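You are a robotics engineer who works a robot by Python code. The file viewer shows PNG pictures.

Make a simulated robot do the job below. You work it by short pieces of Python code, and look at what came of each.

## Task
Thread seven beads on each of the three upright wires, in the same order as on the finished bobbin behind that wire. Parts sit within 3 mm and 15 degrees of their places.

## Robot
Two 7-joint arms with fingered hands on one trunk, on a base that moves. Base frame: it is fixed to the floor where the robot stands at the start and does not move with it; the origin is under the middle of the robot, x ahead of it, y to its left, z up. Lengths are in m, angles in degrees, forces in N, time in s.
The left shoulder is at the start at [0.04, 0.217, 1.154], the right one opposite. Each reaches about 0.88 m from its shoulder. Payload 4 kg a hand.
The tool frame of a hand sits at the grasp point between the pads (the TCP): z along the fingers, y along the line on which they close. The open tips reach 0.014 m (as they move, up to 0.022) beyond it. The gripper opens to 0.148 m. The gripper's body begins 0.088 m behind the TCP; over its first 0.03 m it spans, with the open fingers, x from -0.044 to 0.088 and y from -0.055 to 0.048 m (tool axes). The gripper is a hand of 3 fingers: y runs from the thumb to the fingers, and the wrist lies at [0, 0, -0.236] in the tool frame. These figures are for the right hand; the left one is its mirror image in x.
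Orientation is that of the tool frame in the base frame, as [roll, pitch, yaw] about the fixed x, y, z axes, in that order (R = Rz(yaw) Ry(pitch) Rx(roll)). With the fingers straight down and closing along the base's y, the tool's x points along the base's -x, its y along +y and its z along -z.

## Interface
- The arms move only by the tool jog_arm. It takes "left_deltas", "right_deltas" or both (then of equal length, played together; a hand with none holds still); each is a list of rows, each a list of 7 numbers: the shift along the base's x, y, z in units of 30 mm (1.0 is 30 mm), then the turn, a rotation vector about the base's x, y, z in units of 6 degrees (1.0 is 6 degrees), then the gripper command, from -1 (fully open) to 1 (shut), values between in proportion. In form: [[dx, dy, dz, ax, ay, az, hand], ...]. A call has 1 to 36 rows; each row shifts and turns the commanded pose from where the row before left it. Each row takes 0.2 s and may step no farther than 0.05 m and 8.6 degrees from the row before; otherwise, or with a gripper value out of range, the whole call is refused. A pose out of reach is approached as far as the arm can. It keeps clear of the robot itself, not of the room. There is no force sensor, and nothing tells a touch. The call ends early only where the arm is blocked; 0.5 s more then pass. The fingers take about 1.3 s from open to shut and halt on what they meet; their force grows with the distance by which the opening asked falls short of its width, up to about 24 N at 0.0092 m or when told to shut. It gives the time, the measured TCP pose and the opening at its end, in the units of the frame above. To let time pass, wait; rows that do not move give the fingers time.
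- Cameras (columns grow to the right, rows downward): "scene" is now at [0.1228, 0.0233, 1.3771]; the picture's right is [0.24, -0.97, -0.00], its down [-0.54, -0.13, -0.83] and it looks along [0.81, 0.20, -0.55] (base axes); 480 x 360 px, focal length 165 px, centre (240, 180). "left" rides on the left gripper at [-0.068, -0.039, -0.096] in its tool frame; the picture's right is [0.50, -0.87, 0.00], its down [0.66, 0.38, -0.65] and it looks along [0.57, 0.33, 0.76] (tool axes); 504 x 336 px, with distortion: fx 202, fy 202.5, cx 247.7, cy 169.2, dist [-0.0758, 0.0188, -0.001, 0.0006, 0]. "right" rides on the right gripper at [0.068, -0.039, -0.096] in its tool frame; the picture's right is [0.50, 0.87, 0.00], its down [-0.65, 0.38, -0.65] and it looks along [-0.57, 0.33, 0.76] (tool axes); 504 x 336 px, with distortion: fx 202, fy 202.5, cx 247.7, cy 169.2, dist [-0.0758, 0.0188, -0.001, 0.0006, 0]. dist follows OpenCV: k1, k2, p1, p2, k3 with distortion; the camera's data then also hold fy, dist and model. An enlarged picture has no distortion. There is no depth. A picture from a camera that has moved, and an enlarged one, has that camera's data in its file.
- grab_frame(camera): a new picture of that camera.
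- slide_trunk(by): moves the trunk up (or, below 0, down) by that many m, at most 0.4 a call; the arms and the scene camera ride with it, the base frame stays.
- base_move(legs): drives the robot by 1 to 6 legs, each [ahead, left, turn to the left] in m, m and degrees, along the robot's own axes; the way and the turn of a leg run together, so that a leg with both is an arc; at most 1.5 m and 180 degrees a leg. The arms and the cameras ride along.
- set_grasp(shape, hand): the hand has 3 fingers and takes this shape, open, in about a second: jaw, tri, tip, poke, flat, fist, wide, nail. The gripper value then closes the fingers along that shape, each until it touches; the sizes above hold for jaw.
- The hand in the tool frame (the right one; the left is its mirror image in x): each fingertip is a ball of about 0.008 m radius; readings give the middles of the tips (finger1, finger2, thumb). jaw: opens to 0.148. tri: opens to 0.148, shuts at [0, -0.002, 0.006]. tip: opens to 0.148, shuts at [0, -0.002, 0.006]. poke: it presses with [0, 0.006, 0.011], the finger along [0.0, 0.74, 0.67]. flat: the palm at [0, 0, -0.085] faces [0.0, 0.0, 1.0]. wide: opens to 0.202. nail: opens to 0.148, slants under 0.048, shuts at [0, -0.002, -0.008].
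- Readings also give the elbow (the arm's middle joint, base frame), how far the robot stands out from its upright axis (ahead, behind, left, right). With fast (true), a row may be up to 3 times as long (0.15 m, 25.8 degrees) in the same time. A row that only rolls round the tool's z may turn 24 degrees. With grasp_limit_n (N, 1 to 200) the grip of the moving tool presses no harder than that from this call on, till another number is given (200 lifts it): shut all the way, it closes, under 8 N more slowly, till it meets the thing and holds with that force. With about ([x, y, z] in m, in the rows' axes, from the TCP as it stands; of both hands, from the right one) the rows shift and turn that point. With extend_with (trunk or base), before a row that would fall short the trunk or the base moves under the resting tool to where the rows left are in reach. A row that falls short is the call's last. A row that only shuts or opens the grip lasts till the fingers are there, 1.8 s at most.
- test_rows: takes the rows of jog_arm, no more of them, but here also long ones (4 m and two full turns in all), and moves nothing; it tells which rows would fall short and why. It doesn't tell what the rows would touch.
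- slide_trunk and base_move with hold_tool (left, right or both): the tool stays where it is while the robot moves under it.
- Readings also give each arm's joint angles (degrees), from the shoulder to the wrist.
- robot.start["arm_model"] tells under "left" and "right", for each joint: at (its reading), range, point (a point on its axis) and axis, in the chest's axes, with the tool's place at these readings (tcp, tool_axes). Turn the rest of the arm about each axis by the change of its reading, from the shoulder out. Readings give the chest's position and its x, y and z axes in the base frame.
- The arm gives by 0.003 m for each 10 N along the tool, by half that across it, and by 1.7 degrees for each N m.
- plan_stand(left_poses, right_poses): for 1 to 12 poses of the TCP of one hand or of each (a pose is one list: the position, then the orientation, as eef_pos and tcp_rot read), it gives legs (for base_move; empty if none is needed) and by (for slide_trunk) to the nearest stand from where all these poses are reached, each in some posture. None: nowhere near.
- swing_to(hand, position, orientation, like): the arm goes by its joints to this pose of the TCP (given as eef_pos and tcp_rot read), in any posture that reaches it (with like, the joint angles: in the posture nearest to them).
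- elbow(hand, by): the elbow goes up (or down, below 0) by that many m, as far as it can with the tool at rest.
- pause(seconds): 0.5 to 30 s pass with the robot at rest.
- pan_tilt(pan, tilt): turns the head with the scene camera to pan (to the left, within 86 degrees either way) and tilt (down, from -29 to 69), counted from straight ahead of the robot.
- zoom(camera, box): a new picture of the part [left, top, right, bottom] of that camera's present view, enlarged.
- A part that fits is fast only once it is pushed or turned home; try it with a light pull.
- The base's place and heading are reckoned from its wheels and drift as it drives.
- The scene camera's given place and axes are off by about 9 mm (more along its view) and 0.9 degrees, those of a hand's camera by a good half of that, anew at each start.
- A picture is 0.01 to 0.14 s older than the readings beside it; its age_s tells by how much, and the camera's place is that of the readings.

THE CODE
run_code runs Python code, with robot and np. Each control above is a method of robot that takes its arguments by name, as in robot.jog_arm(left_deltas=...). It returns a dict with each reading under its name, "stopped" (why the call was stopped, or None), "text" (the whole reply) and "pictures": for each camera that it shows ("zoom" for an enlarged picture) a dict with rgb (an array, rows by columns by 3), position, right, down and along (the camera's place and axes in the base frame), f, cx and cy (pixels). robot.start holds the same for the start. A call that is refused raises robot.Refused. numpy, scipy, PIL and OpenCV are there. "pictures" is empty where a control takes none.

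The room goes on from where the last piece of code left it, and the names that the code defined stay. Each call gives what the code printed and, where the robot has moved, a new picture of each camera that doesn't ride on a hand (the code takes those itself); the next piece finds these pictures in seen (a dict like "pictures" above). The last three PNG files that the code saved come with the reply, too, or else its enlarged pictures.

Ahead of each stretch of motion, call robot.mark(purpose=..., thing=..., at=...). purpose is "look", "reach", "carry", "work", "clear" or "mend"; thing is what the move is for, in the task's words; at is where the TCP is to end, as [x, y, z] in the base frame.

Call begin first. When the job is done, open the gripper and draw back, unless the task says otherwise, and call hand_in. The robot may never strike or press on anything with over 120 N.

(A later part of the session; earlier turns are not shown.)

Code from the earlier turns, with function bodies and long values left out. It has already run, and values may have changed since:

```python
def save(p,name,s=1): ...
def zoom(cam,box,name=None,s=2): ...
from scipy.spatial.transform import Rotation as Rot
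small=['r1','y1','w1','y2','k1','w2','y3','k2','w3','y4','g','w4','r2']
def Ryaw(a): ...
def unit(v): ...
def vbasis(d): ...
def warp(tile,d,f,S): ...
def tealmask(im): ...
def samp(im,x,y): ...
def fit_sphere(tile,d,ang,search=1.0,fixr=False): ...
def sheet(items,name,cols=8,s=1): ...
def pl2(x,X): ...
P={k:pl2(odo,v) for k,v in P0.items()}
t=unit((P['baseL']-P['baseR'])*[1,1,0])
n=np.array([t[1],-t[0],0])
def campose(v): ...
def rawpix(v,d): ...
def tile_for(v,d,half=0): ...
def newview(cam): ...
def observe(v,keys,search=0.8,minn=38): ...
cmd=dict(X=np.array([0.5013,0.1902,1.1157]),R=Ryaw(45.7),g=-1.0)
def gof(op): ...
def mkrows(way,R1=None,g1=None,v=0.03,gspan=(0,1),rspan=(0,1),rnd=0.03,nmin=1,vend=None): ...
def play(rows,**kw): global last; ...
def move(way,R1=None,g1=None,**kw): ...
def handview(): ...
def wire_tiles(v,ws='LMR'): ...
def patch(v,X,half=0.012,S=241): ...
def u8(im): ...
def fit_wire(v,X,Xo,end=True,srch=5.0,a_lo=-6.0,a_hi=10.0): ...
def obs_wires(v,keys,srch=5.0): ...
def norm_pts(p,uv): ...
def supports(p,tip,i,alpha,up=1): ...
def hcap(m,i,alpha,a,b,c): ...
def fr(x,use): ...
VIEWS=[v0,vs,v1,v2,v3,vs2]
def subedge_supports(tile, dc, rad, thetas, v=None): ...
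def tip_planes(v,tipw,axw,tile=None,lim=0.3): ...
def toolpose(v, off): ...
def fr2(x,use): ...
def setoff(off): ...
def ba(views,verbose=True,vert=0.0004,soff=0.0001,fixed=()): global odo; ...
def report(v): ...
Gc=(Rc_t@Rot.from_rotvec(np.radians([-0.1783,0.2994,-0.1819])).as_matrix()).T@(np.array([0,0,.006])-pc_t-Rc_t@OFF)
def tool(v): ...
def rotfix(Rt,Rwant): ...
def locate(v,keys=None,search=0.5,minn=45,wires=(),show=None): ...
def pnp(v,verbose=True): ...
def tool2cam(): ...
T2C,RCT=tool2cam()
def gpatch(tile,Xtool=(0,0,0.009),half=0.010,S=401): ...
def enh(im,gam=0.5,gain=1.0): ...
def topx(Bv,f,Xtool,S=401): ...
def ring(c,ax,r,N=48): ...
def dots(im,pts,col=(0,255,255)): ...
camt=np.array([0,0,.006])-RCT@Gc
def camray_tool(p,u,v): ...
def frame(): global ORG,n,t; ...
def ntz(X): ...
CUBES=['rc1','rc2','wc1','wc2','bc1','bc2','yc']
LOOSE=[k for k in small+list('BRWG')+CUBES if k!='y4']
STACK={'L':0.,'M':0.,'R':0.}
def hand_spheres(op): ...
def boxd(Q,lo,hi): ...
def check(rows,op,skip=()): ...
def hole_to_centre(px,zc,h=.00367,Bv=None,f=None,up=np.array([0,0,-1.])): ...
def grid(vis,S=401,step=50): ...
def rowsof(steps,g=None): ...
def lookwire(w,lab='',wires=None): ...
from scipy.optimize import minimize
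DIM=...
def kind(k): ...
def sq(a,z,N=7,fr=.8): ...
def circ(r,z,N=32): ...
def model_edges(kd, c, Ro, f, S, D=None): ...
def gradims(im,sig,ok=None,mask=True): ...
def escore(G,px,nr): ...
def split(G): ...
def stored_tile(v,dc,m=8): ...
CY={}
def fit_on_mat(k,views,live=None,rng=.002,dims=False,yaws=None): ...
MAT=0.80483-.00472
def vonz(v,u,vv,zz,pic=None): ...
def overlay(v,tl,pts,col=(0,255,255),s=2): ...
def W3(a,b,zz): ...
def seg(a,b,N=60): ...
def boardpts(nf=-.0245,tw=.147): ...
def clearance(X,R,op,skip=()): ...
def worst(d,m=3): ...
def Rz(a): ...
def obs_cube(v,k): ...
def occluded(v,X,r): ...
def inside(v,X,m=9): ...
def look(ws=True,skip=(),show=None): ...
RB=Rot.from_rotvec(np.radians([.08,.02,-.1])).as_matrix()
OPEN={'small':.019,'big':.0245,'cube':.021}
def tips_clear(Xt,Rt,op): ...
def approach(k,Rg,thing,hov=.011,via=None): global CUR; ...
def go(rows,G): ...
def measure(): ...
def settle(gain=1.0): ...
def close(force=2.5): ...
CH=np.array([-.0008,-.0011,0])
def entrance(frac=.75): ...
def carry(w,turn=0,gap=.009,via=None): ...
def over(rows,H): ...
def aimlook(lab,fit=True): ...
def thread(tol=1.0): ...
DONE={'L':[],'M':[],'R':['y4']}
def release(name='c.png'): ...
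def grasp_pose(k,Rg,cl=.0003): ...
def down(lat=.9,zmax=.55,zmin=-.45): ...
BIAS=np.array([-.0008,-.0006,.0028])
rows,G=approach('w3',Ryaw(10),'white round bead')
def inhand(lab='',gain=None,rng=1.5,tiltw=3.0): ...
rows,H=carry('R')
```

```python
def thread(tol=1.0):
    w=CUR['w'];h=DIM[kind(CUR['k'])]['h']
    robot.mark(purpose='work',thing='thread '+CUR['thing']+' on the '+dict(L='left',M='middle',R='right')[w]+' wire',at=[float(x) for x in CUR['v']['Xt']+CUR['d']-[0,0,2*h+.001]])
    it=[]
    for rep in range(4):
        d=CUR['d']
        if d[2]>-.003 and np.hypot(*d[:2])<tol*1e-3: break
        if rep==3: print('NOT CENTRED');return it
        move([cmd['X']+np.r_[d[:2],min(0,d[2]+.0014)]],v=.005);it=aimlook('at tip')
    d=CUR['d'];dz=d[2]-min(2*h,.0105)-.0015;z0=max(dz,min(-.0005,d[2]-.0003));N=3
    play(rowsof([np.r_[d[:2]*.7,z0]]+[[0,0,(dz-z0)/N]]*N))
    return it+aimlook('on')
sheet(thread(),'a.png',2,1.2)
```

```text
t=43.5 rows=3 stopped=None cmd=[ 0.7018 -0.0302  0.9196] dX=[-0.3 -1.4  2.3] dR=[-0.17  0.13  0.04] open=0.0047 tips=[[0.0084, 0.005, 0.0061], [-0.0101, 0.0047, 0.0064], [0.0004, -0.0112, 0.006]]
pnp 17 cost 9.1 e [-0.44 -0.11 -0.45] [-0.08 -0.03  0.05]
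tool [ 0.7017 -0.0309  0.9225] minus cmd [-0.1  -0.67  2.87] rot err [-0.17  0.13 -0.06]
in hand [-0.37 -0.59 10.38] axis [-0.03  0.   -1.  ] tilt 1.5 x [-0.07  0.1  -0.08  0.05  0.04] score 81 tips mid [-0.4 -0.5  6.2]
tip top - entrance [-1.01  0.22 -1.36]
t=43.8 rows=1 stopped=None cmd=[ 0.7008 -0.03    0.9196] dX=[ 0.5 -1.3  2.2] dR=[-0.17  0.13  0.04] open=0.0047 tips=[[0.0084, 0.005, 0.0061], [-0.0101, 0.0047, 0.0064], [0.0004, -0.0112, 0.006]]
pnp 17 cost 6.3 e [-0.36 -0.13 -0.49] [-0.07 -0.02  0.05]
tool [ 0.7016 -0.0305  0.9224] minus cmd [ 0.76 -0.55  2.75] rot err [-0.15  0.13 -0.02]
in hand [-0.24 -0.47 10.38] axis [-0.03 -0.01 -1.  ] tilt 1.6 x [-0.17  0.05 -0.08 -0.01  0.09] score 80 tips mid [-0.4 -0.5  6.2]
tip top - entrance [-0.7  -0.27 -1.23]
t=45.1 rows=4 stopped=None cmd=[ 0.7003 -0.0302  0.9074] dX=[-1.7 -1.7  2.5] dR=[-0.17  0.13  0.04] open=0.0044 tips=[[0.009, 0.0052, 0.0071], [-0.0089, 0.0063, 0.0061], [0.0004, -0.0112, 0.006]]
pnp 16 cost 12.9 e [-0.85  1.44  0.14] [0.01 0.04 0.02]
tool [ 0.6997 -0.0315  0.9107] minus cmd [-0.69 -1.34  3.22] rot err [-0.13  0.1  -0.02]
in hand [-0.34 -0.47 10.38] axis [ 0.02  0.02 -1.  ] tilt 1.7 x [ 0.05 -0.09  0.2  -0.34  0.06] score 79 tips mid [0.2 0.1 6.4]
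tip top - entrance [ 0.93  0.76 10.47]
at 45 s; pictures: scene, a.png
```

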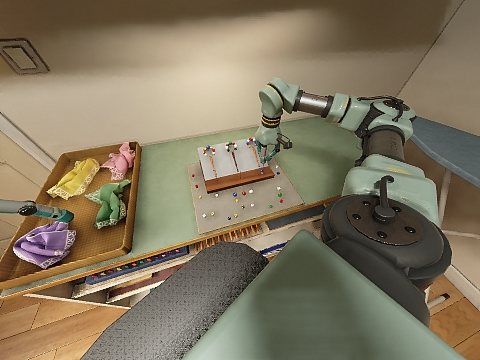

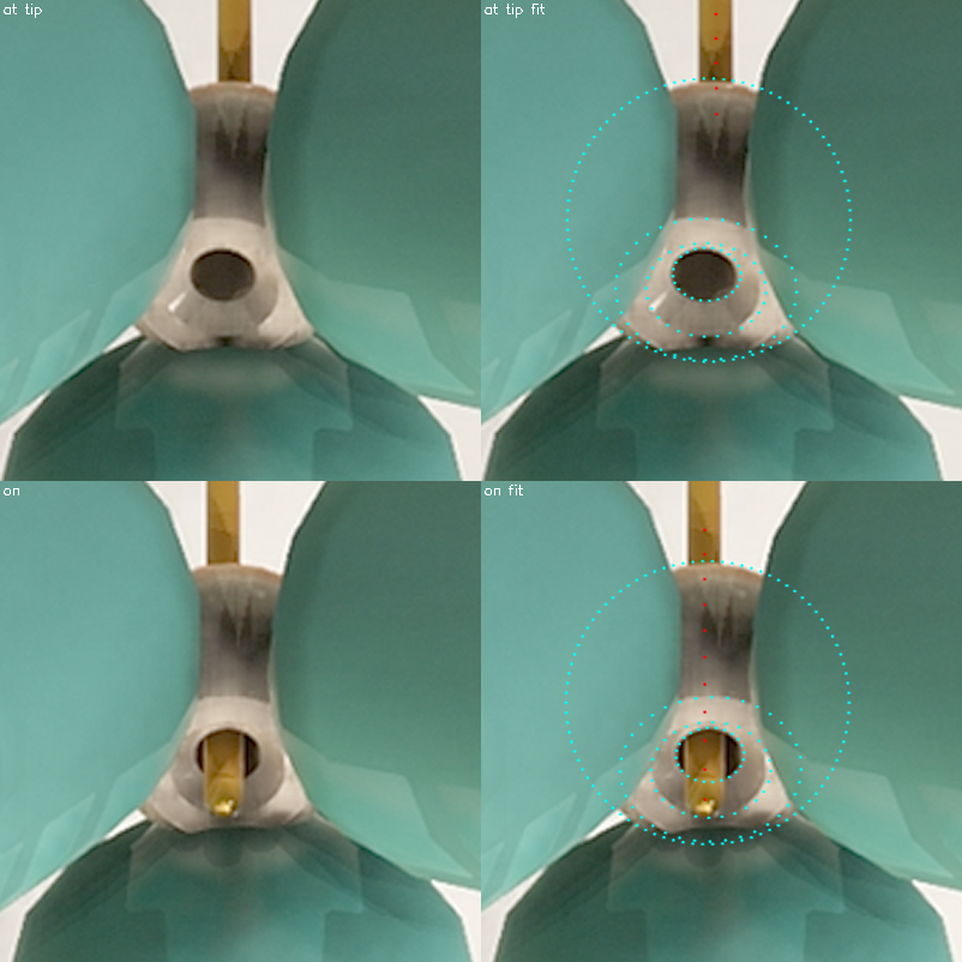

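```python
release()
def Rtilt(yaw,tau,az):
    # top of the hand leans toward base azimuth az by tau
    ax=np.cross([0,0,1.],[np.cos(np.radians(az)),np.sin(np.radians(az)),0]);return Rot.from_rotvec(ax*np.radians(tau)).as_matrix()@Ryaw(yaw)
def minclear(k,Rg,full=False):
    G=grasp_pose(k,Rg);out={}
    for s_ in (0,.004,.01,.02,.035,.05):
        for kk,d in clearance(G-Rg[:,2]*s_,Rg,OPEN[kind(k)],[k]).items(): out[kk]=min(out.get(kk,9),d)
    return out if full else min(out.values())
for tau in (0,4,7,10,14):
    res=sorted([(minclear('w1',Rtilt(y,tau,az)),y,az) for y in range(-10,200,10) for az in ((170,185,200,215) if tau else (0,))],reverse=True)[:3]
    print(tau,[(round(c*1e3,1),y,az,worst(minclear('w1',Rtilt(y,tau,az),True),2)) for c,y,az in res],(Rtilt(res[0][1],tau,res[0][2]).T@(P['w1']-grasp_pose('w1',Rtilt(res[0][1],tau,res[0][2]))))[2].round(4))
keep=list(LOOSE);ks=dict(STACK)
for k,w in [('w1','L'),('rc2','L'),('y2','L'),('B','L'),('R','R'),('w4','R'),('bc2','R'),('y3','R'),('k1','M'),('wc2','M'),('r2','M'),('G','M'),('r1','M'),('wc1','M'),('k2','M'),('y1','L'),('rc1','L'),('w2','L')]:
    print(k.ljust(4),np.array([minclear(k,Ryaw(a))*1e3 for a in range(-10,111,10)]).round(0),round(CY.get(k,0)));LOOSE.remove(k);STACK[w]+=2*DIM[kind(k)]['h']
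LOOSE[:]=keep;STACK.update(ks)
```

```text
t=46.2 rows=1 stopped=None cmd=[ 0.7003 -0.0302  0.9074] dX=[-1.8 -1.9  2.4] dR=[-0.17  0.13  0.04] open=0.0208 tips=[[0.0157, 0.0101, 0.0061], [-0.0165, 0.0093, 0.006], [0.0008, -0.0193, 0.0061]]
0 [(np.float64(-2.7), 170, 0, [('block', -2.7), ('wireL', 0.6)]), (np.float64(-5.1), 180, 0, [('block', -5.1), ('wireL', 1.9)]), (np.float64(-5.5), 40, 0, [('wireL', -5.5), ('block', -4.8)])] 0.0096
4 [(np.float64(-1.0), 170, 200, [('block', -1.0), ('wireL', 6.5)]), (np.float64(-1.0), 170, 215, [('block', -1.0), ('wireL', 5.4)]), (np.float64(-1.1), 170, 185, [('block', -1.1), ('wireL', 7.2)])] 0.0108
7 [(np.float64(1.5), 50, 215, [('block', 1.5), ('wireL', 1.9)]), (np.float64(1.4), 50, 200, [('block', 1.4), ('wireL', 2.2)]), (np.float64(1.2), 50, 185, [('block', 1.2), ('wireL', 2.4)])] 0.0118
10 [(np.float64(2.6), 50, 200, [('block', 2.6), ('wireL', 7.6)]), (np.float64(2.6), 50, 215, [('block', 2.6), ('wireL', 7.9)]), (np.float64(2.3), 50, 185, [('block', 2.3), ('wireL', 6.8)])] 0.0129
14 [(np.float64(4.0), 50, 215, [('block', 4.0), ('wireL', 16.1)]), (np.float64(4.0), 50, 200, [('block', 4.0), ('wireL', 15.6)]), (np.float64(3.7), 50, 185, [('block', 3.7), ('wireL', 14.4)])] 0.0142
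w1   [-12. -12. -11.  -9.  -7.  -5.  -6.  -6.  -6.  -8. -10. -11. -12.] 0
rc2  [-7. -4. -1.  3.  6.  8.  5.  2. -2. -5. -7. -8. -7.] 60
y2   [-8. -7. -4. -1.  2.  6.  6.  3.  2. -1. -4. -6. -7.] 0
B    [ 2. -0. -2. -2. -0.  2.  5.  9. 10.  7.  5.  4.  1.] 0
R    [-0. -4. -6. -8. -7. -5. -2.  1.  5.  8.  7.  3. -1.] 0
w4   [7. 9. 8. 6. 4. 5. 4. 5. 6. 5. 6. 7. 9.] 0
bc2  [-7. -4. -1.  3. -0. -3. -5. -7. -7. -8. -7. -7. -5.] 34
y3   [-1.  2.  6.  9.  6.  3. -0. -3. -4. -5. -4. -2.  1.] 0
k1   [ 7.  5.  4.  4.  4.  6.  8. 11. 14. 15. 12.  9.  6.] 0
wc2  [ 4.  1. -3. -6. -7. -7. -5. -2.  1.  5.  9.  6.  3.] 32
r2   [-11.  -6.   0.   6.  -2.  -8. -13. -17. -19. -19. -15. -12.  -9.] 0
G    [27. 27. 28. 31. 34. 38. 42. 42. 38. 34. 31. 29. 28.] 0
r1   [  1.  -4.  -8. -11. -12. -13. -10.  -6.   0.   7.  10.   4.  -1.] 0
wc1  [46. 47. 49. 51. 55. 59. 63. 63. 59. 55. 51. 48. 47.] 52
k2   [-0. -3. -6. -8. -9. -8. -6. -3. -0.  3.  6.  3. -0.] 0
y1   [13.  9.  5.  1. -2. -4. -2. -0.  2.  6.  6. -3. -4.] 0
rc1  [ 4.  2.  1.  0.  0.  1.  2. -3. -4.  5.  8.  5.  2.] 27
w2   [24. 27. 30. 33. 37. 37. 34. 30. 27. 25. 24. 23. 24.] 0
at 46 s; pictures: scene, c.png
```

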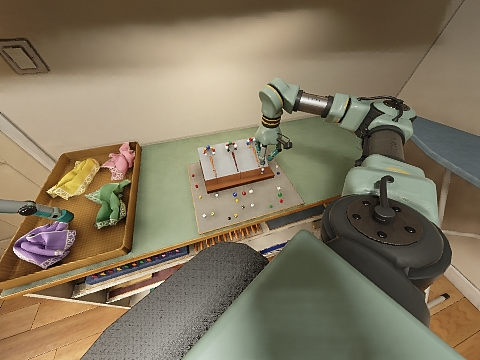

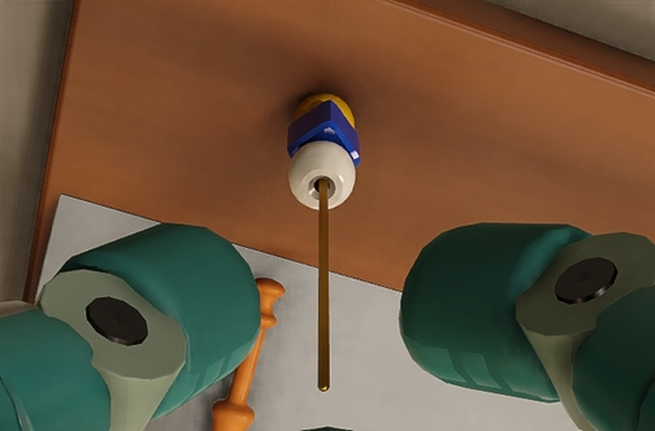

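```python
CH0=np.array([-.0007,-.0008,0]);OPEN0=dict(OPEN)
Rg=Rtilt(170,2.0,200);OPEN['small']=.0165;CH=Rg.T@(n*.0009+t*.0007);CH[2]=0
print(worst(minclear('w1',Rg,True)),Rg.T@(P['w1']-grasp_pose('w1',Rg)))
def approach(k,Rg,thing,hov=.011,via=None,rspan=(.15,.8)):
    global CUR
    CUR=dict(k=k,Rg=Rg,thing=thing);op=OPEN[kind(k)];G=grasp_pose(k,Rg);up=-Rg[:,2]
    H=G+up*hov-BIAS;S=cmd['X'];zt=.9305
    d=(H-S)*[1,1,0];L=np.linalg.norm(d)
    way=via or [np.r_[S[:2],zt+.004],np.r_[(S+d/L*min(L*.6,max(.05,L-.07)))[:2],zt+.002],H+up*.06,H]
    rows=mkrows(way,RB@Rg,gof(op),v=.034,rspan=rspan,rnd=.035,gspan=(.2,.7))
    print('path',worst(check(rows,op,[k])),'end',worst(clearance(G,Rg,op,[k])),'rows',len(rows),'max turn',max(np.linalg.norm(r[3:6])*6 for r in rows).round(1));return rows,G
G=grasp_pose('w1',Rg);H=G-Rg[:,2]*.013-BIAS;S=cmd['X']
rows,G=approach('w1',Rg,'white round bead',hov=.013,via=[np.r_[S[:2],.94],np.r_[(H-n*.012)[:2],.94],H-Rg[:,2]*.05,H],rspan=(.03,.85))
print(robot.test_rows(right_deltas=rows)['text'])
```

```text
[('block', -0.3), ('wireL', 4.7), ('y1', 32.5)] [ 0.0004 -0.0011  0.0102]
path [('block', 3.0), ('wireR', 6.7), ('wireL', 10.3)] end [('block', -0.3), ('wireL', 4.7), ('y1', 32.5)] rows 36 max turn 8.1
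every row is in reach
right fingertips at the last pose, as now bent (base frame): [[0.592, 0.136, 0.822], [0.56, 0.143, 0.821], [0.581, 0.168, 0.822]]
at 46 s; pictures: scene
```

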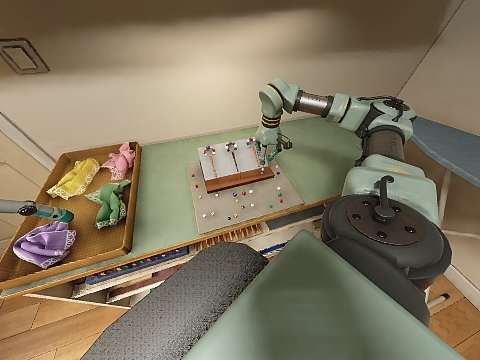

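```python
H=G-Rg[:,2]*.02-BIAS
rows,G=approach('w1',Rg,'white round bead',via=[np.r_[S[:2],.94],np.r_[(H-n*.012)[:2],.94],H-Rg[:,2]*.05,H],rspan=(.03,.85))
v=go(rows,G);sheet(CUR['vis'],'a.png',1,1.5);save(v['pic'],'b.png',2);print(worst(clearance(v['Xt'],v['Rt'],.0165,['w1'])),list(v['ob']),list(v['wires']))
```

```text
path [('wireR', 6.7), ('block', 6.8), ('wireL', 16.7)] end [('block', -0.3), ('wireL', 4.7), ('y1', 32.5)] rows 36 max turn 8.1
t=53.7 rows=36 stopped=None cmd=[0.5787 0.1503 0.8322] dX=[-1.7 -1.8  3.3] dR=[-0.25  0.15 -0.09] open=0.0161 tips=[[0.0137, 0.0086, 0.0059], [-0.0143, 0.008, 0.0066], [-0.0003, -0.0169, 0.0067]]
pnp 14 cost 22.6 e [2.09 1.7  0.3 ] [-0.03  0.14 -0.05]
tool [0.5784 0.1499 0.8355] minus cmd [-0.33 -0.42  3.34] rot err [-0.24  0.25 -0.05]
w1 shift [-0.01 -0.15] yaw 0 [] score 159 1
to go [  0.18  -0.09 -20.52] tips over mat [21.65 20.91 21.62]
[('block', 6.8), ('wireL', 16.8), ('y1', 40.6)] ['y1', 'w1', 'y3', 'k2', 'g', 'W', 'G', 'rc1', 'rc2', 'wc1', 'yc'] ['tipL', 'baseL', 'baseM']
at 54 s; pictures: scene, a.png, b.png
```

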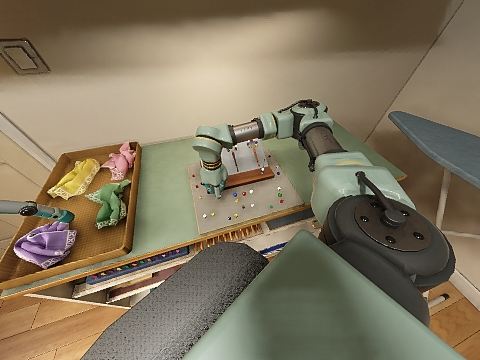

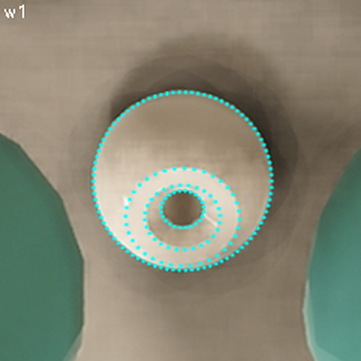

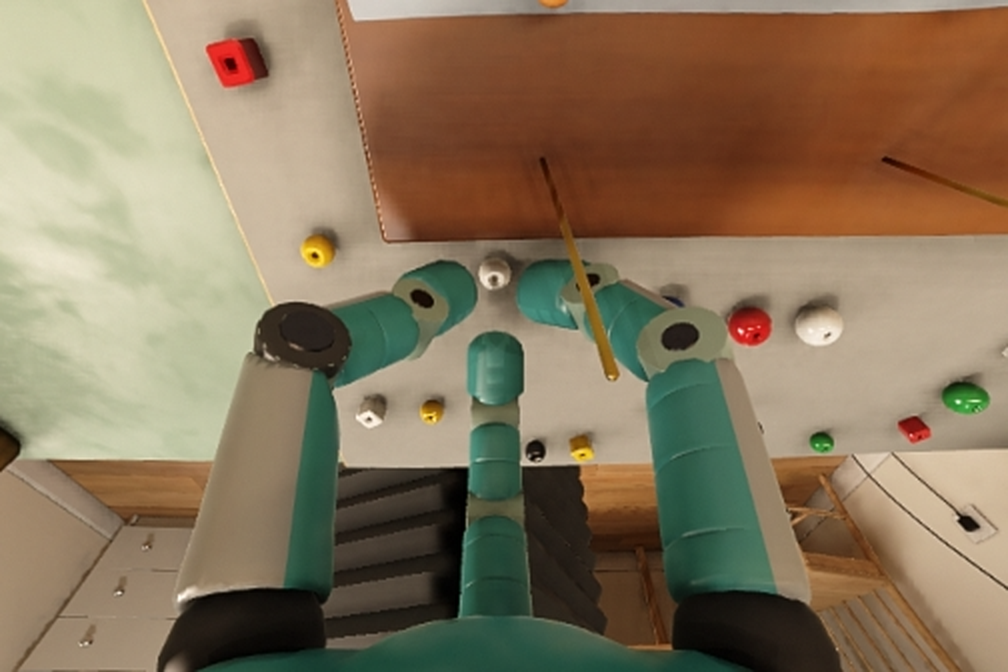

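```python
def ba2(v=None,soff=.002):
    global MAT
    old={k:x.copy() for k,x in P.items()}
    if v is not None:
        vv=dict(v);vv['ob']={k:o for k,o in v['ob'].items() if k not in CUBES};vv['tiles']=[];VIEWS.append(vv)
    ba(VIEWS,1,soff=soff)
    ks=[k for k in P if np.abs(P[k]-old[k]).max()>0];A_=np.array([old[k] for k in ks]);B_=np.array([P[k] for k in ks])
    Rr=Rot.align_vectors(B_-B_.mean(0),A_-A_.mean(0))[0]
    for k in P:
        if k not in ks: P[k]=Rr.apply(old[k]-A_.mean(0))+B_.mean(0)
    MAT=np.mean([P[k][2] for k in small])-.00472;frame()
    global T2C,RCT,camt
    T2C,RCT=tool2cam();camt=np.array([0,0,.006])-RCT@Gc
    print('map moved',((B_-A_).mean(0)*1e3).round(2),np.degrees(Rr.as_rotvec()).round(3),'MAT',MAT)
    if v is not None: v['e']=VIEWS[-1]['e'].copy();pnp(v);v['Xt'],v['Rt']=report(v)
ba2(v)
measure()
```

```text
cost 102.2 dof 504 right [-1.0351 -0.5256 -5.5885] [-0.2623  0.3749 -0.3641]
 e [0.21 0.09 0.32] [-0.019  0.096 -0.027]
outliers [(0, 'w4', np.float64(3.0))]
{'baseL': [626.18, 153.16, 820.27], 'baseM': [663.15, 60.46, 820.21], 'baseR': [700.11, -32.28, 820.22], 'tipL': [626.25, 153.24, 905.21], 'tipM': [663.15, 60.37, 905.21], 'tipR': [700.21, -32.22, 905.41]} bead z 0.8049854825426335 0.8074394633718079
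map moved [-0.75 -1.06  0.17] [-0.    -0.03  -0.035] MAT 0.8002654825426335
pnp 14 cost 4.0 e [0.26 0.1  0.32] [-0.03  0.1  -0.04]
tool [0.5777 0.1488 0.8356] minus cmd [-0.99 -1.47  3.45] rot err [-0.24  0.21 -0.05]
pnp 14 cost 5.1 e [0.25 0.09 0.31] [-0.03  0.11 -0.04]
tool [0.5777 0.1488 0.8356] minus cmd [-1.01 -1.48  3.44] rot err [-0.24  0.21 -0.04]
w1 shift [-0.06 -0.04] yaw 0 [] score 159 1
to go [  0.21  -0.04 -20.47] tips over mat [21.6  20.85 21.56]
at 54 s; pictures: 695_zoom.png, 696_zoom.png, 697_zoom.png
```

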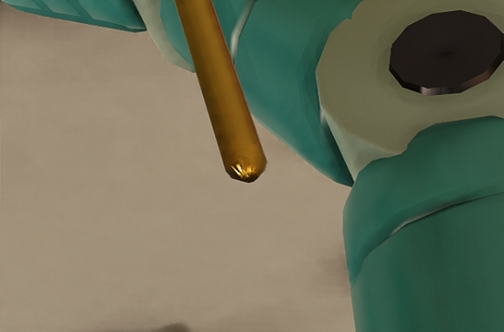

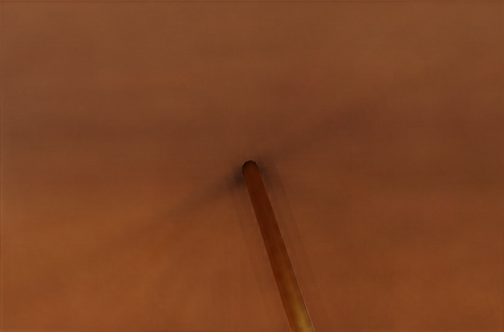

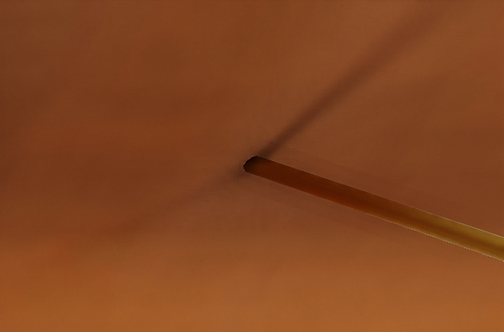

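```python
BIAS=np.array([-.0014,-.0015,.003])
def settle(gain=1.0,dz=0.0,v_=.007):
    v=CUR['v'];d=CUR['d']*[gain,gain,1]+[0,0,dz];move([cmd['X']+d],rotfix(v['Rt'],CUR['Rg']) if np.linalg.norm(d)>.008 else None,v=v_);v=measure()
    print(worst(clearance(v['Xt'],v['Rt'],OPEN[kind(CUR['k'])],[CUR['k']]),2));return v
settle(dz=.005)
if np.hypot(*CUR['d'][:2])<.002: settle(.7,.0002,.004)
sheet(CUR['vis'],'a.png',1,1.5);zoom('right',[190,105,316,189],'b.png');
```

```text
t=55.0 rows=4 stopped=None cmd=[0.579  0.1503 0.8167] dX=[-2.2 -1.9  2.9] dR=[ 0.1  -0.12 -0.22] open=0.0161 tips=[[0.0137, 0.0086, 0.0059], [-0.0143, 0.008, 0.0066], [-0.0003, -0.0169, 0.0067]]
 dropped {'tipL': np.float64(2.1)}
pnp 12 cost 6.4 e [-0.29  0.61  0.57] [-0.    0.06  0.11]
tool [0.577  0.1491 0.8207] minus cmd [-2.   -1.13  4.01] rot err [ 0.11  0.01 -0.19]
w1 shift [-0.  0.] yaw 0 [] score 162 1
to go [ 0.99 -0.35 -5.57] tips over mat [6.7  5.78 6.83]
[('block', 1.8), ('wireL', 6.2)]
t=56.1 rows=3 stopped=None cmd=[0.5796 0.15   0.8113] dX=[-1.  -0.3  3.9] dR=[-0.01 -0.2  -0.22] open=0.0161 tips=[[0.0125, 0.0077, 0.0065], [-0.0143, 0.008, 0.0066], [-0.0003, -0.0169, 0.0067]]
pnp 13 cost 8.4 e [-0.17 -0.85 -0.67] [ 0.07  0.13 -0.06]
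tool [0.5782 0.149  0.8156] minus cmd [-1.42 -1.04  4.31] rot err [ 0.05 -0.03 -0.19]
w1 shift [0.01 0.01] yaw 0 [] score 161 1
to go [-0.27 -0.19 -0.51] tips over mat [1.66 0.71 1.75]
[('block', -0.2), ('wireL', 4.7)]
at 56 s; pictures: scene, a.png, b.png
```

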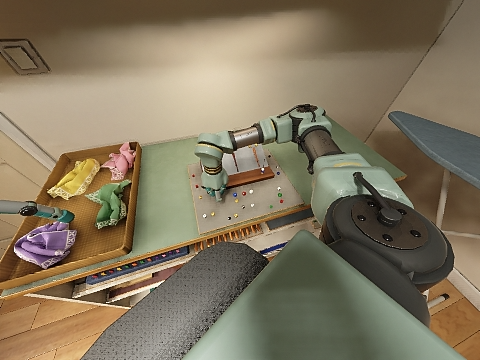

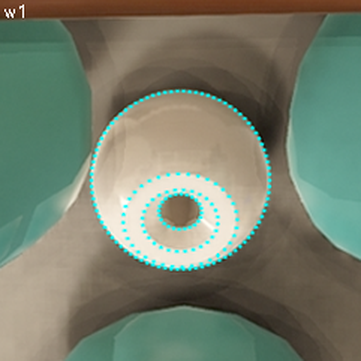

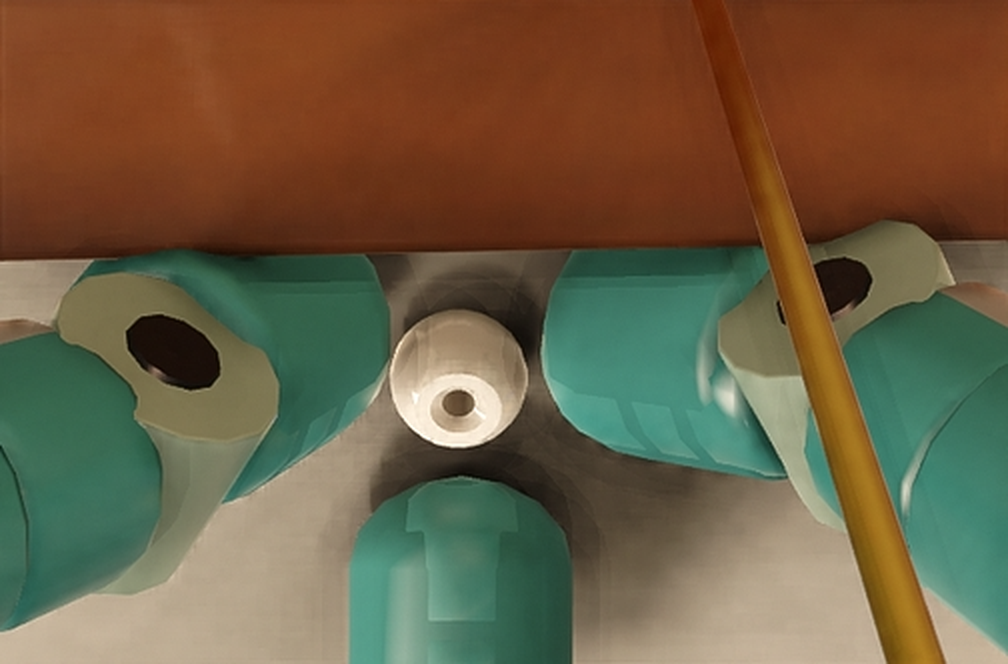

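```python
def close(force=2.5,pre=None):
    k=CUR['k'];play((rowsof([pre]) if pre is not None else [])+[[0,0,0,0,0,0,1.0]],grasp_limit_n=force)
    v=look(skip=[k]);CUR['v']=v;CUR['c']=v['Rt'].T@(P[k]-v['Xt']);CUR['Ro']=v['Rt'].T@Rz(CY.get(k,0));print('before',(CUR['c']*1e3).round(2))
    return inhand('shut',rng=2.0)
def inhand(lab='',gain=None,rng=1.5,tiltw=3.0):
    kd=kind(CUR['k']);tl=zoom('right',[208,121,292,177]);im,Bv,f=gpatch(tl)
    gn=gain or float(np.clip(110/np.percentile(im[120:260,170:230].max(2),80),1,4))
    G=[split(gradims(np.clip(im*gn,0,255),s_)) for s_ in (3.5,1.8)]
    c0=CUR['c'];R0=CUR['Ro'];M=RCT@Bv;ex=unit(np.cross([0,0,1.],-camt));ey=np.cross([0,0,1.],ex);up=CUR['Rg'].T@[0,0,1.]
    if lab=='over' and kd!='cube': ey=.25*ey+np.array([0,0,1.0])
    def pose(x):
        c=c0+ex*x[0]*1e-3+ey*x[1]*1e-3;Ro=Rot.from_rotvec([x[2]*.15,x[3]*.15,x[4]*.15 if kd=='cube' else 0]).as_matrix()@R0;return c,Ro
    def cost(x,l):
        c,Ro=pose(x);return -escore(G[l],*model_edges(kd,Bv.T@T2C(c),M.T@Ro,f,401))+tiltw*((np.cross(Ro[:,2],up)**2).sum()/.15**2+.3*x[4]**2)
    g=np.arange(-rng,rng+.01,.25);x=np.array(min(([a,b,0,0,0] for a in g for b in g),key=lambda x:cost(x,0)),float)
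    for l in (0,1,1): x=minimize(cost,x,args=(l,),method='Nelder-Mead',options=dict(initial_simplex=np.r_[[x],x+np.eye(5)*.2],xatol=.01,fatol=.02)).x
    c,Ro=pose(x);CUR['c'],CUR['Ro']=c,Ro;tp=np.array(last['right_fingertips'])
    print('in hand',(c*1e3).round(2),'axis',Ro[:,2].round(2),'tilt',round(np.degrees(np.arccos(np.clip(Ro[:,2]@up,-1,1))),1),'x',x.round(2),'score',round(-cost(x,1)),'tips mid',(tp.mean(0)*1e3).round(1))
    raw=enh(im,.55,gn*1.2);vis=raw.copy();dots(vis,model_edges(kd,Bv.T@T2C(c),M.T@Ro,f,401)[0]);CUR['patch']=(Bv,f);return [(lab,raw),(lab+' fit',vis)]
sheet(close(2.0,np.r_[-n[:2]*.0002,-.001]),'a.png',2,1.3)
```

```text
t=57.2 rows=2 stopped=None cmd=[0.5795 0.15   0.8103] dX=[-0.7  0.9  4.7] dR=[0.04 0.09 0.18] open=0.0072 tips=[[0.0096, 0.0068, 0.0055], [-0.009, 0.0051, 0.0063], [0.0008, -0.0114, 0.0059]]
pnp 11 cost 9.1 e [-1.56  0.17 -0.06] [-0.04 -0.03 -0.05]
tool [0.578  0.1496 0.8147] minus cmd [-1.42 -0.4   4.33] rot err [0.01 0.04 0.29]
before [ 0.44 -0.26  9.69]
in hand [0.63 0.07 9.69] axis [-0.01  0.02 -1.  ] tilt 3.0 x [-0.39 -0.01  0.25  0.28  0.  ] score 91 tips mid [0.5 0.2 5.9]
at 57 s; pictures: scene, a.png
```

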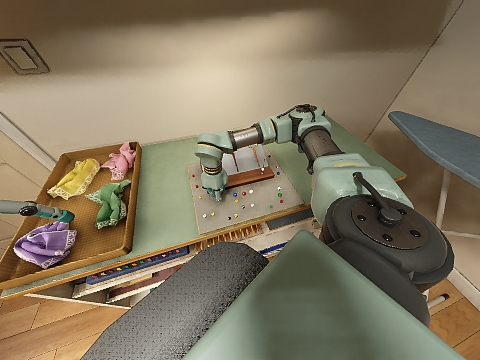

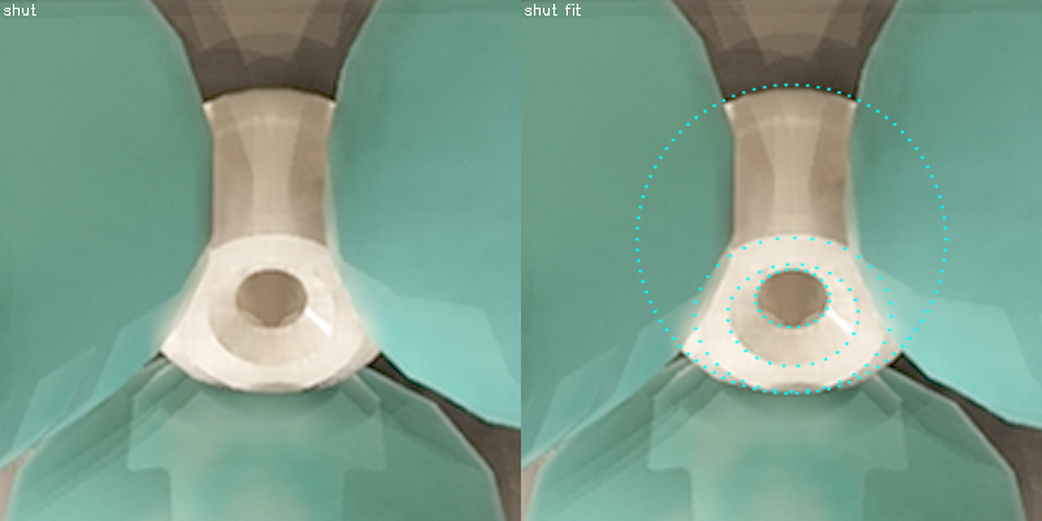

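```python
S=cmd['X'];H=P['tipL']+[0,0,.00975]-CUR['Rg']@entrance()-BIAS
rows,H=carry('L',via=[S-n*.002+[0,0,.03],np.r_[(S-n*.002)[:2],H[2]+.012],H+[0,0,.012],H])
sheet(over(rows,H),'a.png',2,1.3);OPEN.update(OPEN0);CH=np.array([-.0004,-.0005,0])
```

```text
path [('block', 1.1), ('wireL', 4.8), ('y1', 34.5)]
t=59.5 rows=9 stopped=None cmd=[0.6266 0.1547 0.9263] dX=[-1.3 -1.3  0.5] dR=[0.04 0.09 0.18] open=0.0073 tips=[[0.0096, 0.0068, 0.0055], [-0.009, 0.0051, 0.0063], [0.0008, -0.0114, 0.0059]]
pnp 10 cost 4.9 e [-0.75 -0.01  0.06] [-0.05  0.05  0.06]
tool [0.6258 0.1531 0.9281] minus cmd [-0.81 -1.66  1.73] rot err [0.01 0.04 0.29]
in hand [ 0.6  -0.19 10.11] axis [ 0.01  0.05 -1.  ] tilt 4.1 x [ 0.24  0.42  0.24 -0.16  0.12] score 92 tips mid [0.5 0.2 5.9]
tip top - entrance [-0.59 -0.32 -7.33]
at 60 s; pictures: scene, a.png
```

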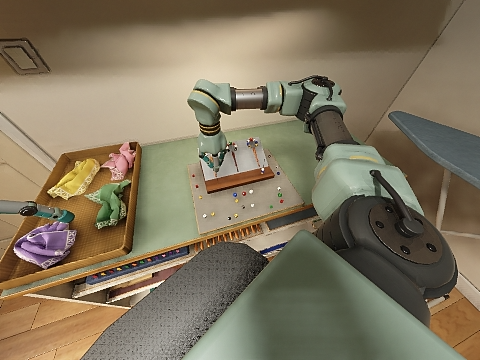

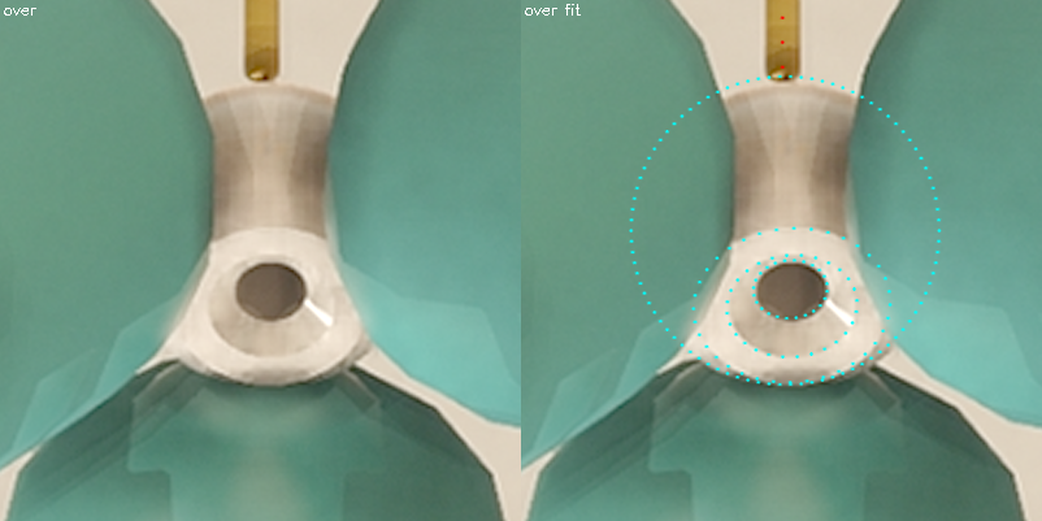

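```python
def thread(tol=1.15):
    w=CUR['w'];h=DIM[kind(CUR['k'])]['h']
    robot.mark(purpose='work',thing='thread '+CUR['thing']+' on the '+dict(L='left',M='middle',R='right')[w]+' wire',at=[float(x) for x in CUR['v']['Xt']+CUR['d']-[0,0,2*h+.001]])
    it=[]
    for rep in range(4):
        d=CUR['d']
        if d[2]>-.003 and np.hypot(*d[:2])<tol*1e-3: break
        if rep==3: print('NOT CENTRED');CUR['on']=False;return it
        move([cmd['X']+np.r_[d[:2]*(.7 if rep==0 else .9),min(0,d[2]+.0014)]],v=.005);it=aimlook('at tip')
    d=CUR['d'];dz=d[2]-min(2*h,.0105)-.0015;z0=max(dz,min(-.0005,d[2]-.0003));N=3
    play(rowsof([np.r_[d[:2]*.6,z0]]+[[0,0,(dz-z0)/N]]*N));CUR['on']=True
    return it+aimlook('on')
sheet(thread(),'a.png',2,1.2)
```

```text
t=60.5 rows=2 stopped=None cmd=[0.6262 0.1545 0.9204] dX=[-0.6 -1.   0.5] dR=[0.04 0.09 0.18] open=0.0078 tips=[[0.0103, 0.0054, 0.0057], [-0.0087, 0.0056, 0.0057], [0.0008, -0.0114, 0.0059]]
pnp 10 cost 12.0 e [-1.27 -0.87 -1.25] [-0.07  0.07 -0.02]
tool [0.6254 0.1527 0.9222] minus cmd [-0.78 -1.8   1.8 ] rot err [0.03 0.01 0.24]
in hand [ 0.47  0.02 10.11] axis [-0.    0.02 -1.  ] tilt 2.8 x [-0.11 -0.22 -0.23  0.11  0.18] score 92 tips mid [ 0.8 -0.1  5.8]
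tip top - entrance [-0.1   0.35 -1.46]
t=61.7 rows=4 stopped=None cmd=[0.6261 0.1547 0.908 ] dX=[-1.1 -1.5  1. ] dR=[ 0.1  -0.12  0.28] open=0.0078 tips=[[0.0106, 0.0059, 0.0059], [-0.0096, 0.0059, 0.0049], [0.0008, -0.0114, 0.0059]]
pnp 10 cost 13.6 e [-1.92 -0.56 -0.12] [0.13 0.05 0.01]
tool [0.6244 0.1534 0.9095] minus cmd [-1.66 -1.29  1.51] rot err [0.03 0.   0.25]
in hand [ 0.9   0.01 10.11] axis [ 0.  0. -1.] tilt 2.0 x [-0.22  0.38 -0.1  -0.03  0.2 ] score 95 tips mid [0.6 0.1 5.6]
tip top - entrance [ 0.44 -0.26 11.22]
at 62 s; pictures: scene, a.png
```

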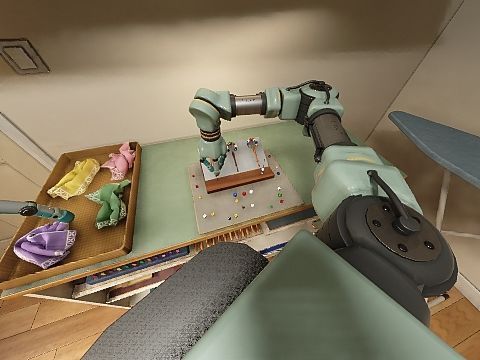

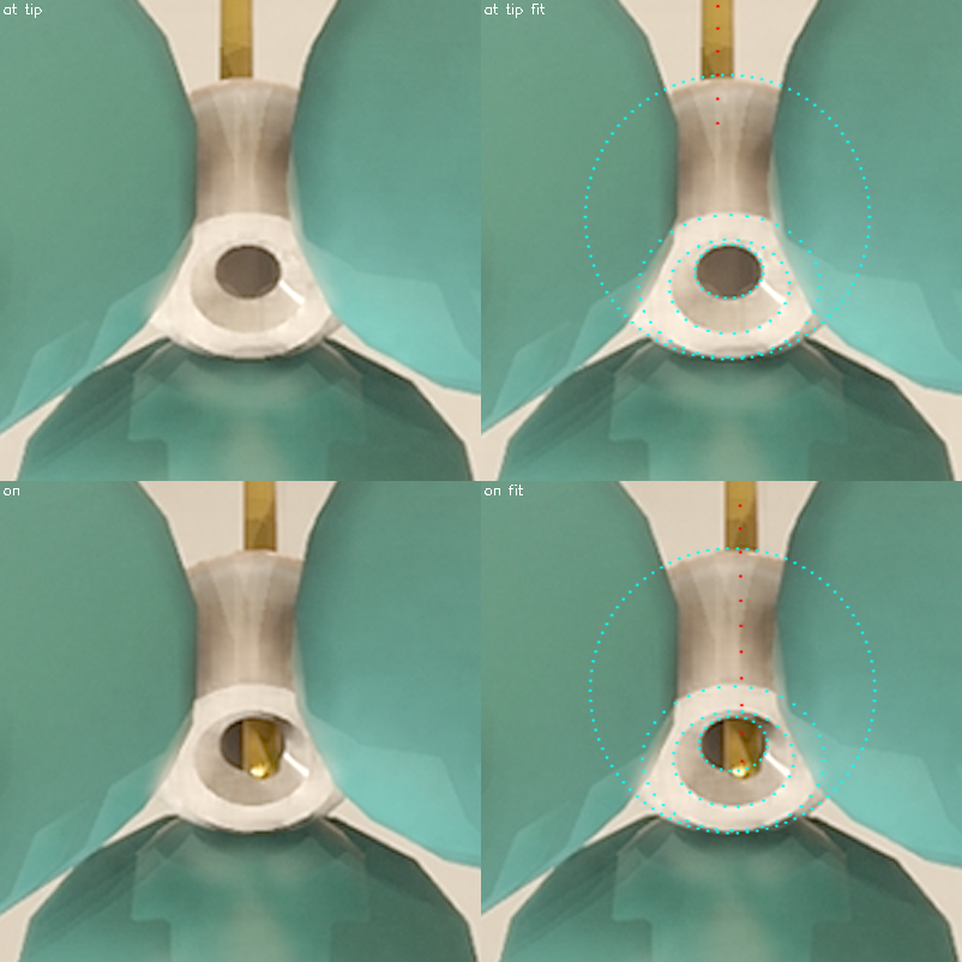

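```python
def down(lat=1.0,zlo=-.3,zhi=.45):
    settle(.85,.0003,.007)
    for rep in range(3):
        d=CUR['d']*1e3
        if np.hypot(*d[:2])<lat and d[2]>-1.3 and d[2]<.7: return True
        if rep<2: settle(.85,0,.007)
    return False
def grip(force=2.0):
    d=CUR['d'];pre=None
    if d[2]<-.00025: pre=np.r_[d[:2]*.5,d[2]-.0001]
    return close(force,pre)
release()
print([round(minclear('rc1',Ryaw(a))*1e3,1) for a in (80,87,95)])
rows,G=approach('rc1',Ryaw(87),'red cube bead',rspan=(.08,.8))
```

```text
t=62.9 rows=1 stopped=None cmd=[0.6261 0.1547 0.908 ] dX=[-3.  -0.8  1.5] dR=[-0.08  0.01  0.38] open=0.0209 tips=[[0.0164, 0.0091, 0.0052], [-0.0163, 0.0092, 0.0062], [0.0002, -0.0189, 0.0061]]
[np.float64(6.0), np.float64(9.4), np.float64(6.6)]
path [('wireL', 8.7), ('block', 12.4), ('card', 15.5)] end [('block', 9.4), ('card', 9.9), ('wireL', 14.6)] rows 24 max turn 7.2
at 63 s; pictures: scene, c.png
```

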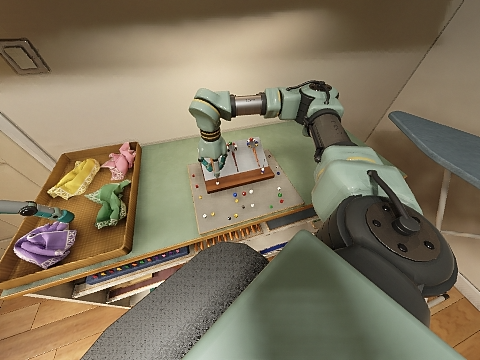

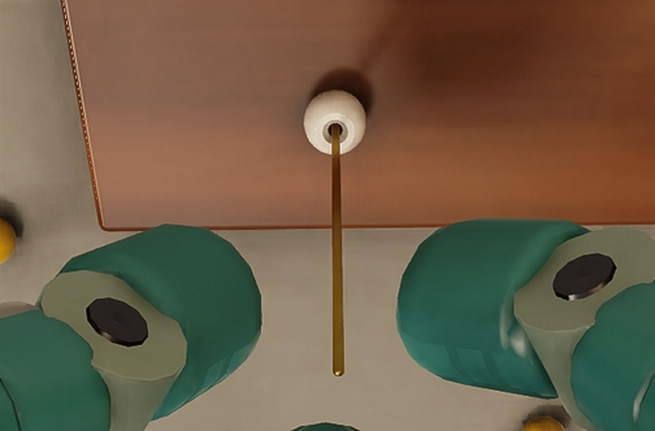

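```python
v=go(rows,G);save(v['pic'],'b.png',1.5);print(list(v['ob']),list(v['wires']));sheet(CUR['vis'],'a.png',1,1.5)
```

```text
t=68.1 rows=24 stopped=None cmd=[0.6195 0.2426 0.8226] dX=[-1.4 -1.4  2.3] dR=[-0.19 -0.21  0.1 ] open=0.0215 tips=[[0.0162, 0.0091, 0.0061], [-0.0159, 0.0099, 0.0057], [0.0002, -0.0189, 0.0061]]
pnp 4 cost 7.1 e [-1.14 -0.69 -0.41] [-0.01  0.    0.01]
tool [0.6183 0.2405 0.8251] minus cmd [-1.21 -2.03  2.51] rot err [-0.13 -0.08  0.28]
rc1 shift [0.08 0.12] yaw 28.6 [] score 156 1
to go [ -0.11   0.64 -10.51] tips over mat [10.81 10.79 10.83]
['r1', 'y3', 'rc1', 'wc1'] []
at 68 s; pictures: scene, b.png, a.png
```

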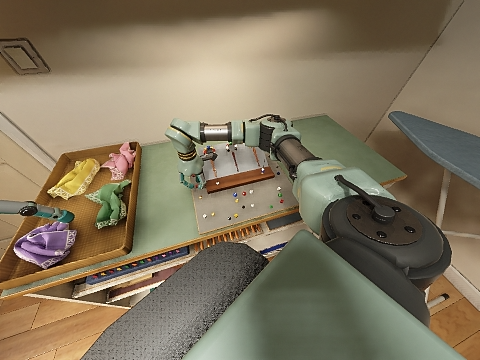

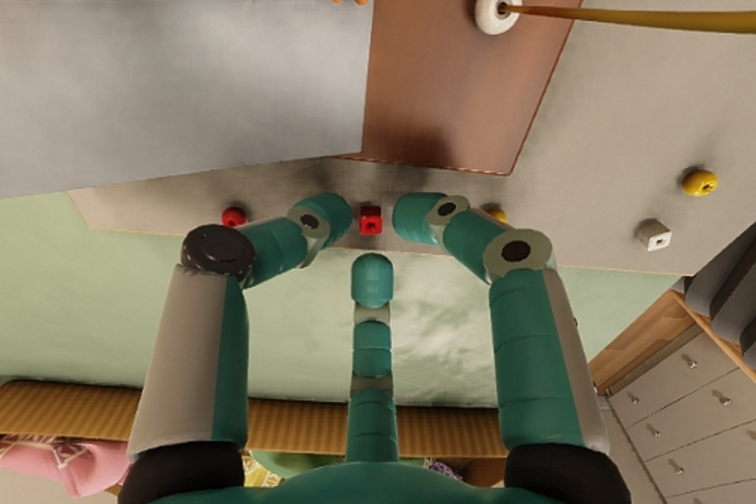

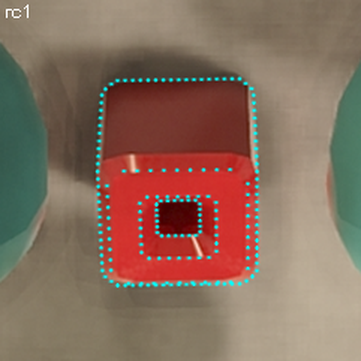

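```python
def held_ok():
    kd=kind(CUR['k']);op=last['right_opening'];up=CUR['Rg'].T@[0,0,1.]
    return op>.0035 and CUR['Ro'][:,2]@up>np.cos(np.radians(9))
def fetch(w,turn=0,via=None):
    if not down(): print('not settled');sheet(CUR['vis'],'a.png',1,1.5);return
    it=grip()
    if held_ok():
        rows,H=carry(w,turn,via=via);it+=over(rows,H)
    else: print('GRIP DOUBTFUL')
    sheet(it,'a.png',2,1.2)
fetch('L',-42)
```

```text
t=69.2 rows=3 stopped=None cmd=[0.6194 0.2431 0.8124] dX=[-0.4 -0.2  2.5] dR=[-0.23 -0.08  0.08] open=0.0215 tips=[[0.0162, 0.0091, 0.0061], [-0.0159, 0.0099, 0.0057], [0.0002, -0.0189, 0.0061]]
pnp 3 cost 4.2 e [-1.03 -0.53 -0.24] [-0.01  0.04  0.06]
tool [0.6187 0.242  0.8153] minus cmd [-0.7  -1.12  2.91] rot err [-0.29 -0.06 -0.  ]
rc1 shift [0.04 0.02] yaw 28.0 [] score 155 1
to go [-0.49 -0.79 -0.7 ] tips over mat [1.05 0.95 0.99]
[('card', 10.4), ('block', 10.4)]
t=70.5 rows=2 stopped=None cmd=[0.6192 0.2427 0.8116] dX=[-0.5 -0.3  3. ] dR=[-0.13 -0.18 -0.12] open=0.0083 tips=[[0.0105, 0.0057, 0.006], [-0.0103, 0.0053, 0.0058], [0.0, -0.0143, 0.0064]]
pnp 2 cost 1.3 e [-0.21 -0.5   0.28] [-0.02  0.04  0.05]
tool [0.6192 0.2415 0.8156] minus cmd [-0.01 -1.23  4.  ] rot err [-0.32 -0.04 -0.06]
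before [-0.09  0.42 10.04]
in hand [-0.61  0.15 10.04] axis [-0.04 -0.01 -1.  ] tilt 2.2 x [ 0.5  -0.3  -0.05  0.28 -0.25] score 118 tips mid [ 0.1 -1.1  6.1]
path [('card', 11.6), ('block', 12.4), ('wireL', 14.3)]
t=73.7 rows=14 stopped=None cmd=[0.6274 0.1543 0.9272] dX=[ 0.1 -1.5  0.7] dR=[-0.01  0.17  0.08] open=0.0089 tips=[[0.0105, 0.0057, 0.006], [-0.0103, 0.0053, 0.0058], [-0.0004, -0.013, 0.0072]]
pnp 7 cost 10.5 e [-0.68 -0.63  1.71] [0.07 0.   0.  ]
tool [0.6269 0.1522 0.9297] minus cmd [-0.57 -2.05  2.43] rot err [-0.13  0.18  0.01]
in hand [-0.58  0.25 10.04] axis [-0.04  0.01 -1.  ] tilt 2.4 x [-0.11 -0.02  0.09  0.02 -0.23] score 118 tips mid [-0.1 -0.7  6.3]
tip top - entrance [-0.73  0.55 -8.43]
at 74 s; pictures: scene, a.png
```

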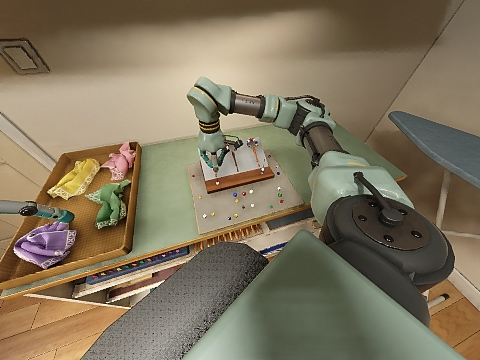

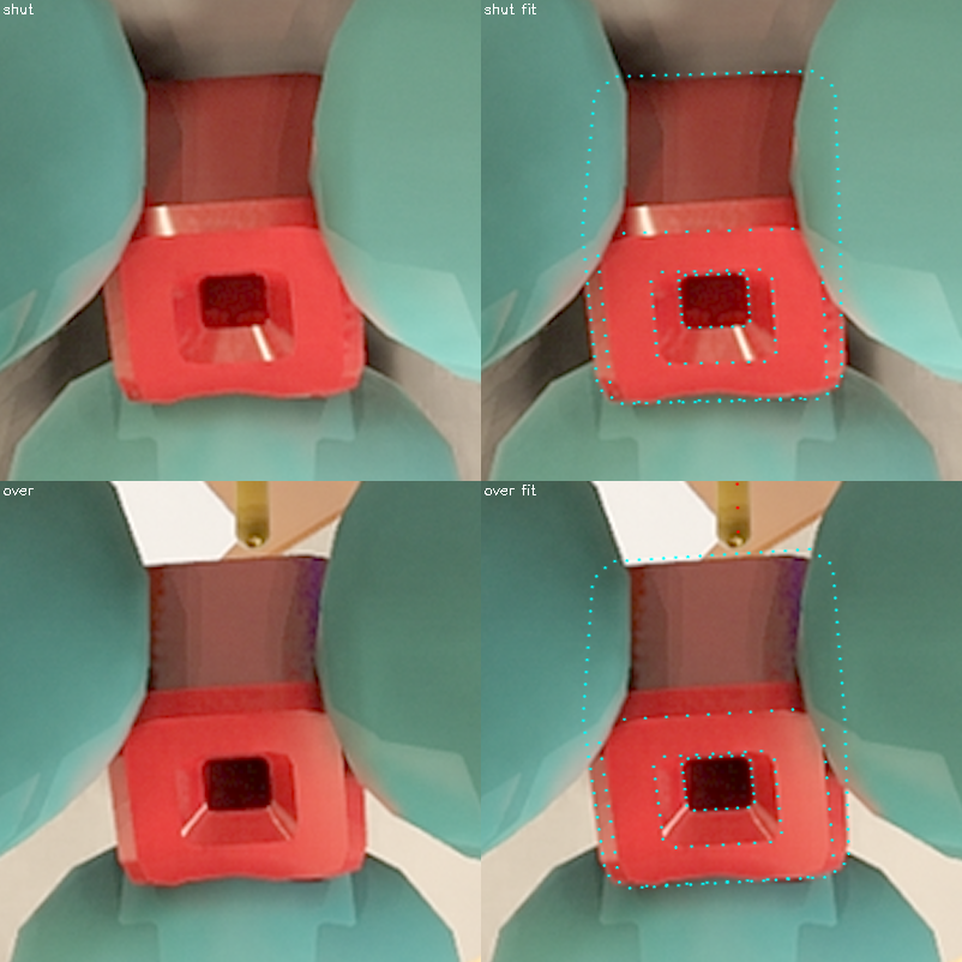

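```python
sheet(thread(),'a.png',2,1.2)
```

```text
t=74.7 rows=3 stopped=None cmd=[0.6269 0.1547 0.9202] dX=[-2.3 -1.3  4.3] dR=[-0.01  0.17  0.08] open=0.0089 tips=[[0.0105, 0.0057, 0.006], [-0.0103, 0.0053, 0.0058], [-0.0004, -0.013, 0.0072]]
pnp 6 cost 1.7 e [-0.22  0.02 -0.49] [0.01 0.02 0.04]
tool [0.625  0.153  0.9239] minus cmd [-1.91 -1.65  3.72] rot err [-0.11  0.07 -0.  ]
in hand [-0.67  0.03 10.04] axis [-0.03  0.05 -1.  ] tilt 3.4 x [ 0.24  0.04  0.3  -0.09  0.07] score 116 tips mid [-0.1 -0.7  6.3]
tip top - entrance [ 0.71 -0.06 -2.7 ]
t=76.0 rows=4 stopped=None cmd=[0.6274 0.1546 0.9055] dX=[-1.  -0.7  2.5] dR=[-0.08  0.09  0.18] open=0.0089 tips=[[0.0105, 0.0057, 0.006], [-0.0103, 0.0053, 0.0058], [-0.0004, -0.013, 0.0072]]
pnp 6 cost 2.2 e [-0.02  0.34 -0.02] [ 0.07 -0.09 -0.07]
tool [0.6255 0.1521 0.9083] minus cmd [-1.9  -2.5   2.77] rot err [-0.06  0.04  0.02]
in hand [-0.66  0.03 10.04] axis [-0.02  0.06 -1.  ] tilt 3.8 x [-0.01 -0.    0.07 -0.04  0.18] score 114 tips mid [-0.1 -0.7  6.3]
tip top - entrance [ 0.24  0.82 12.95]
at 76 s; pictures: scene, a.png
```

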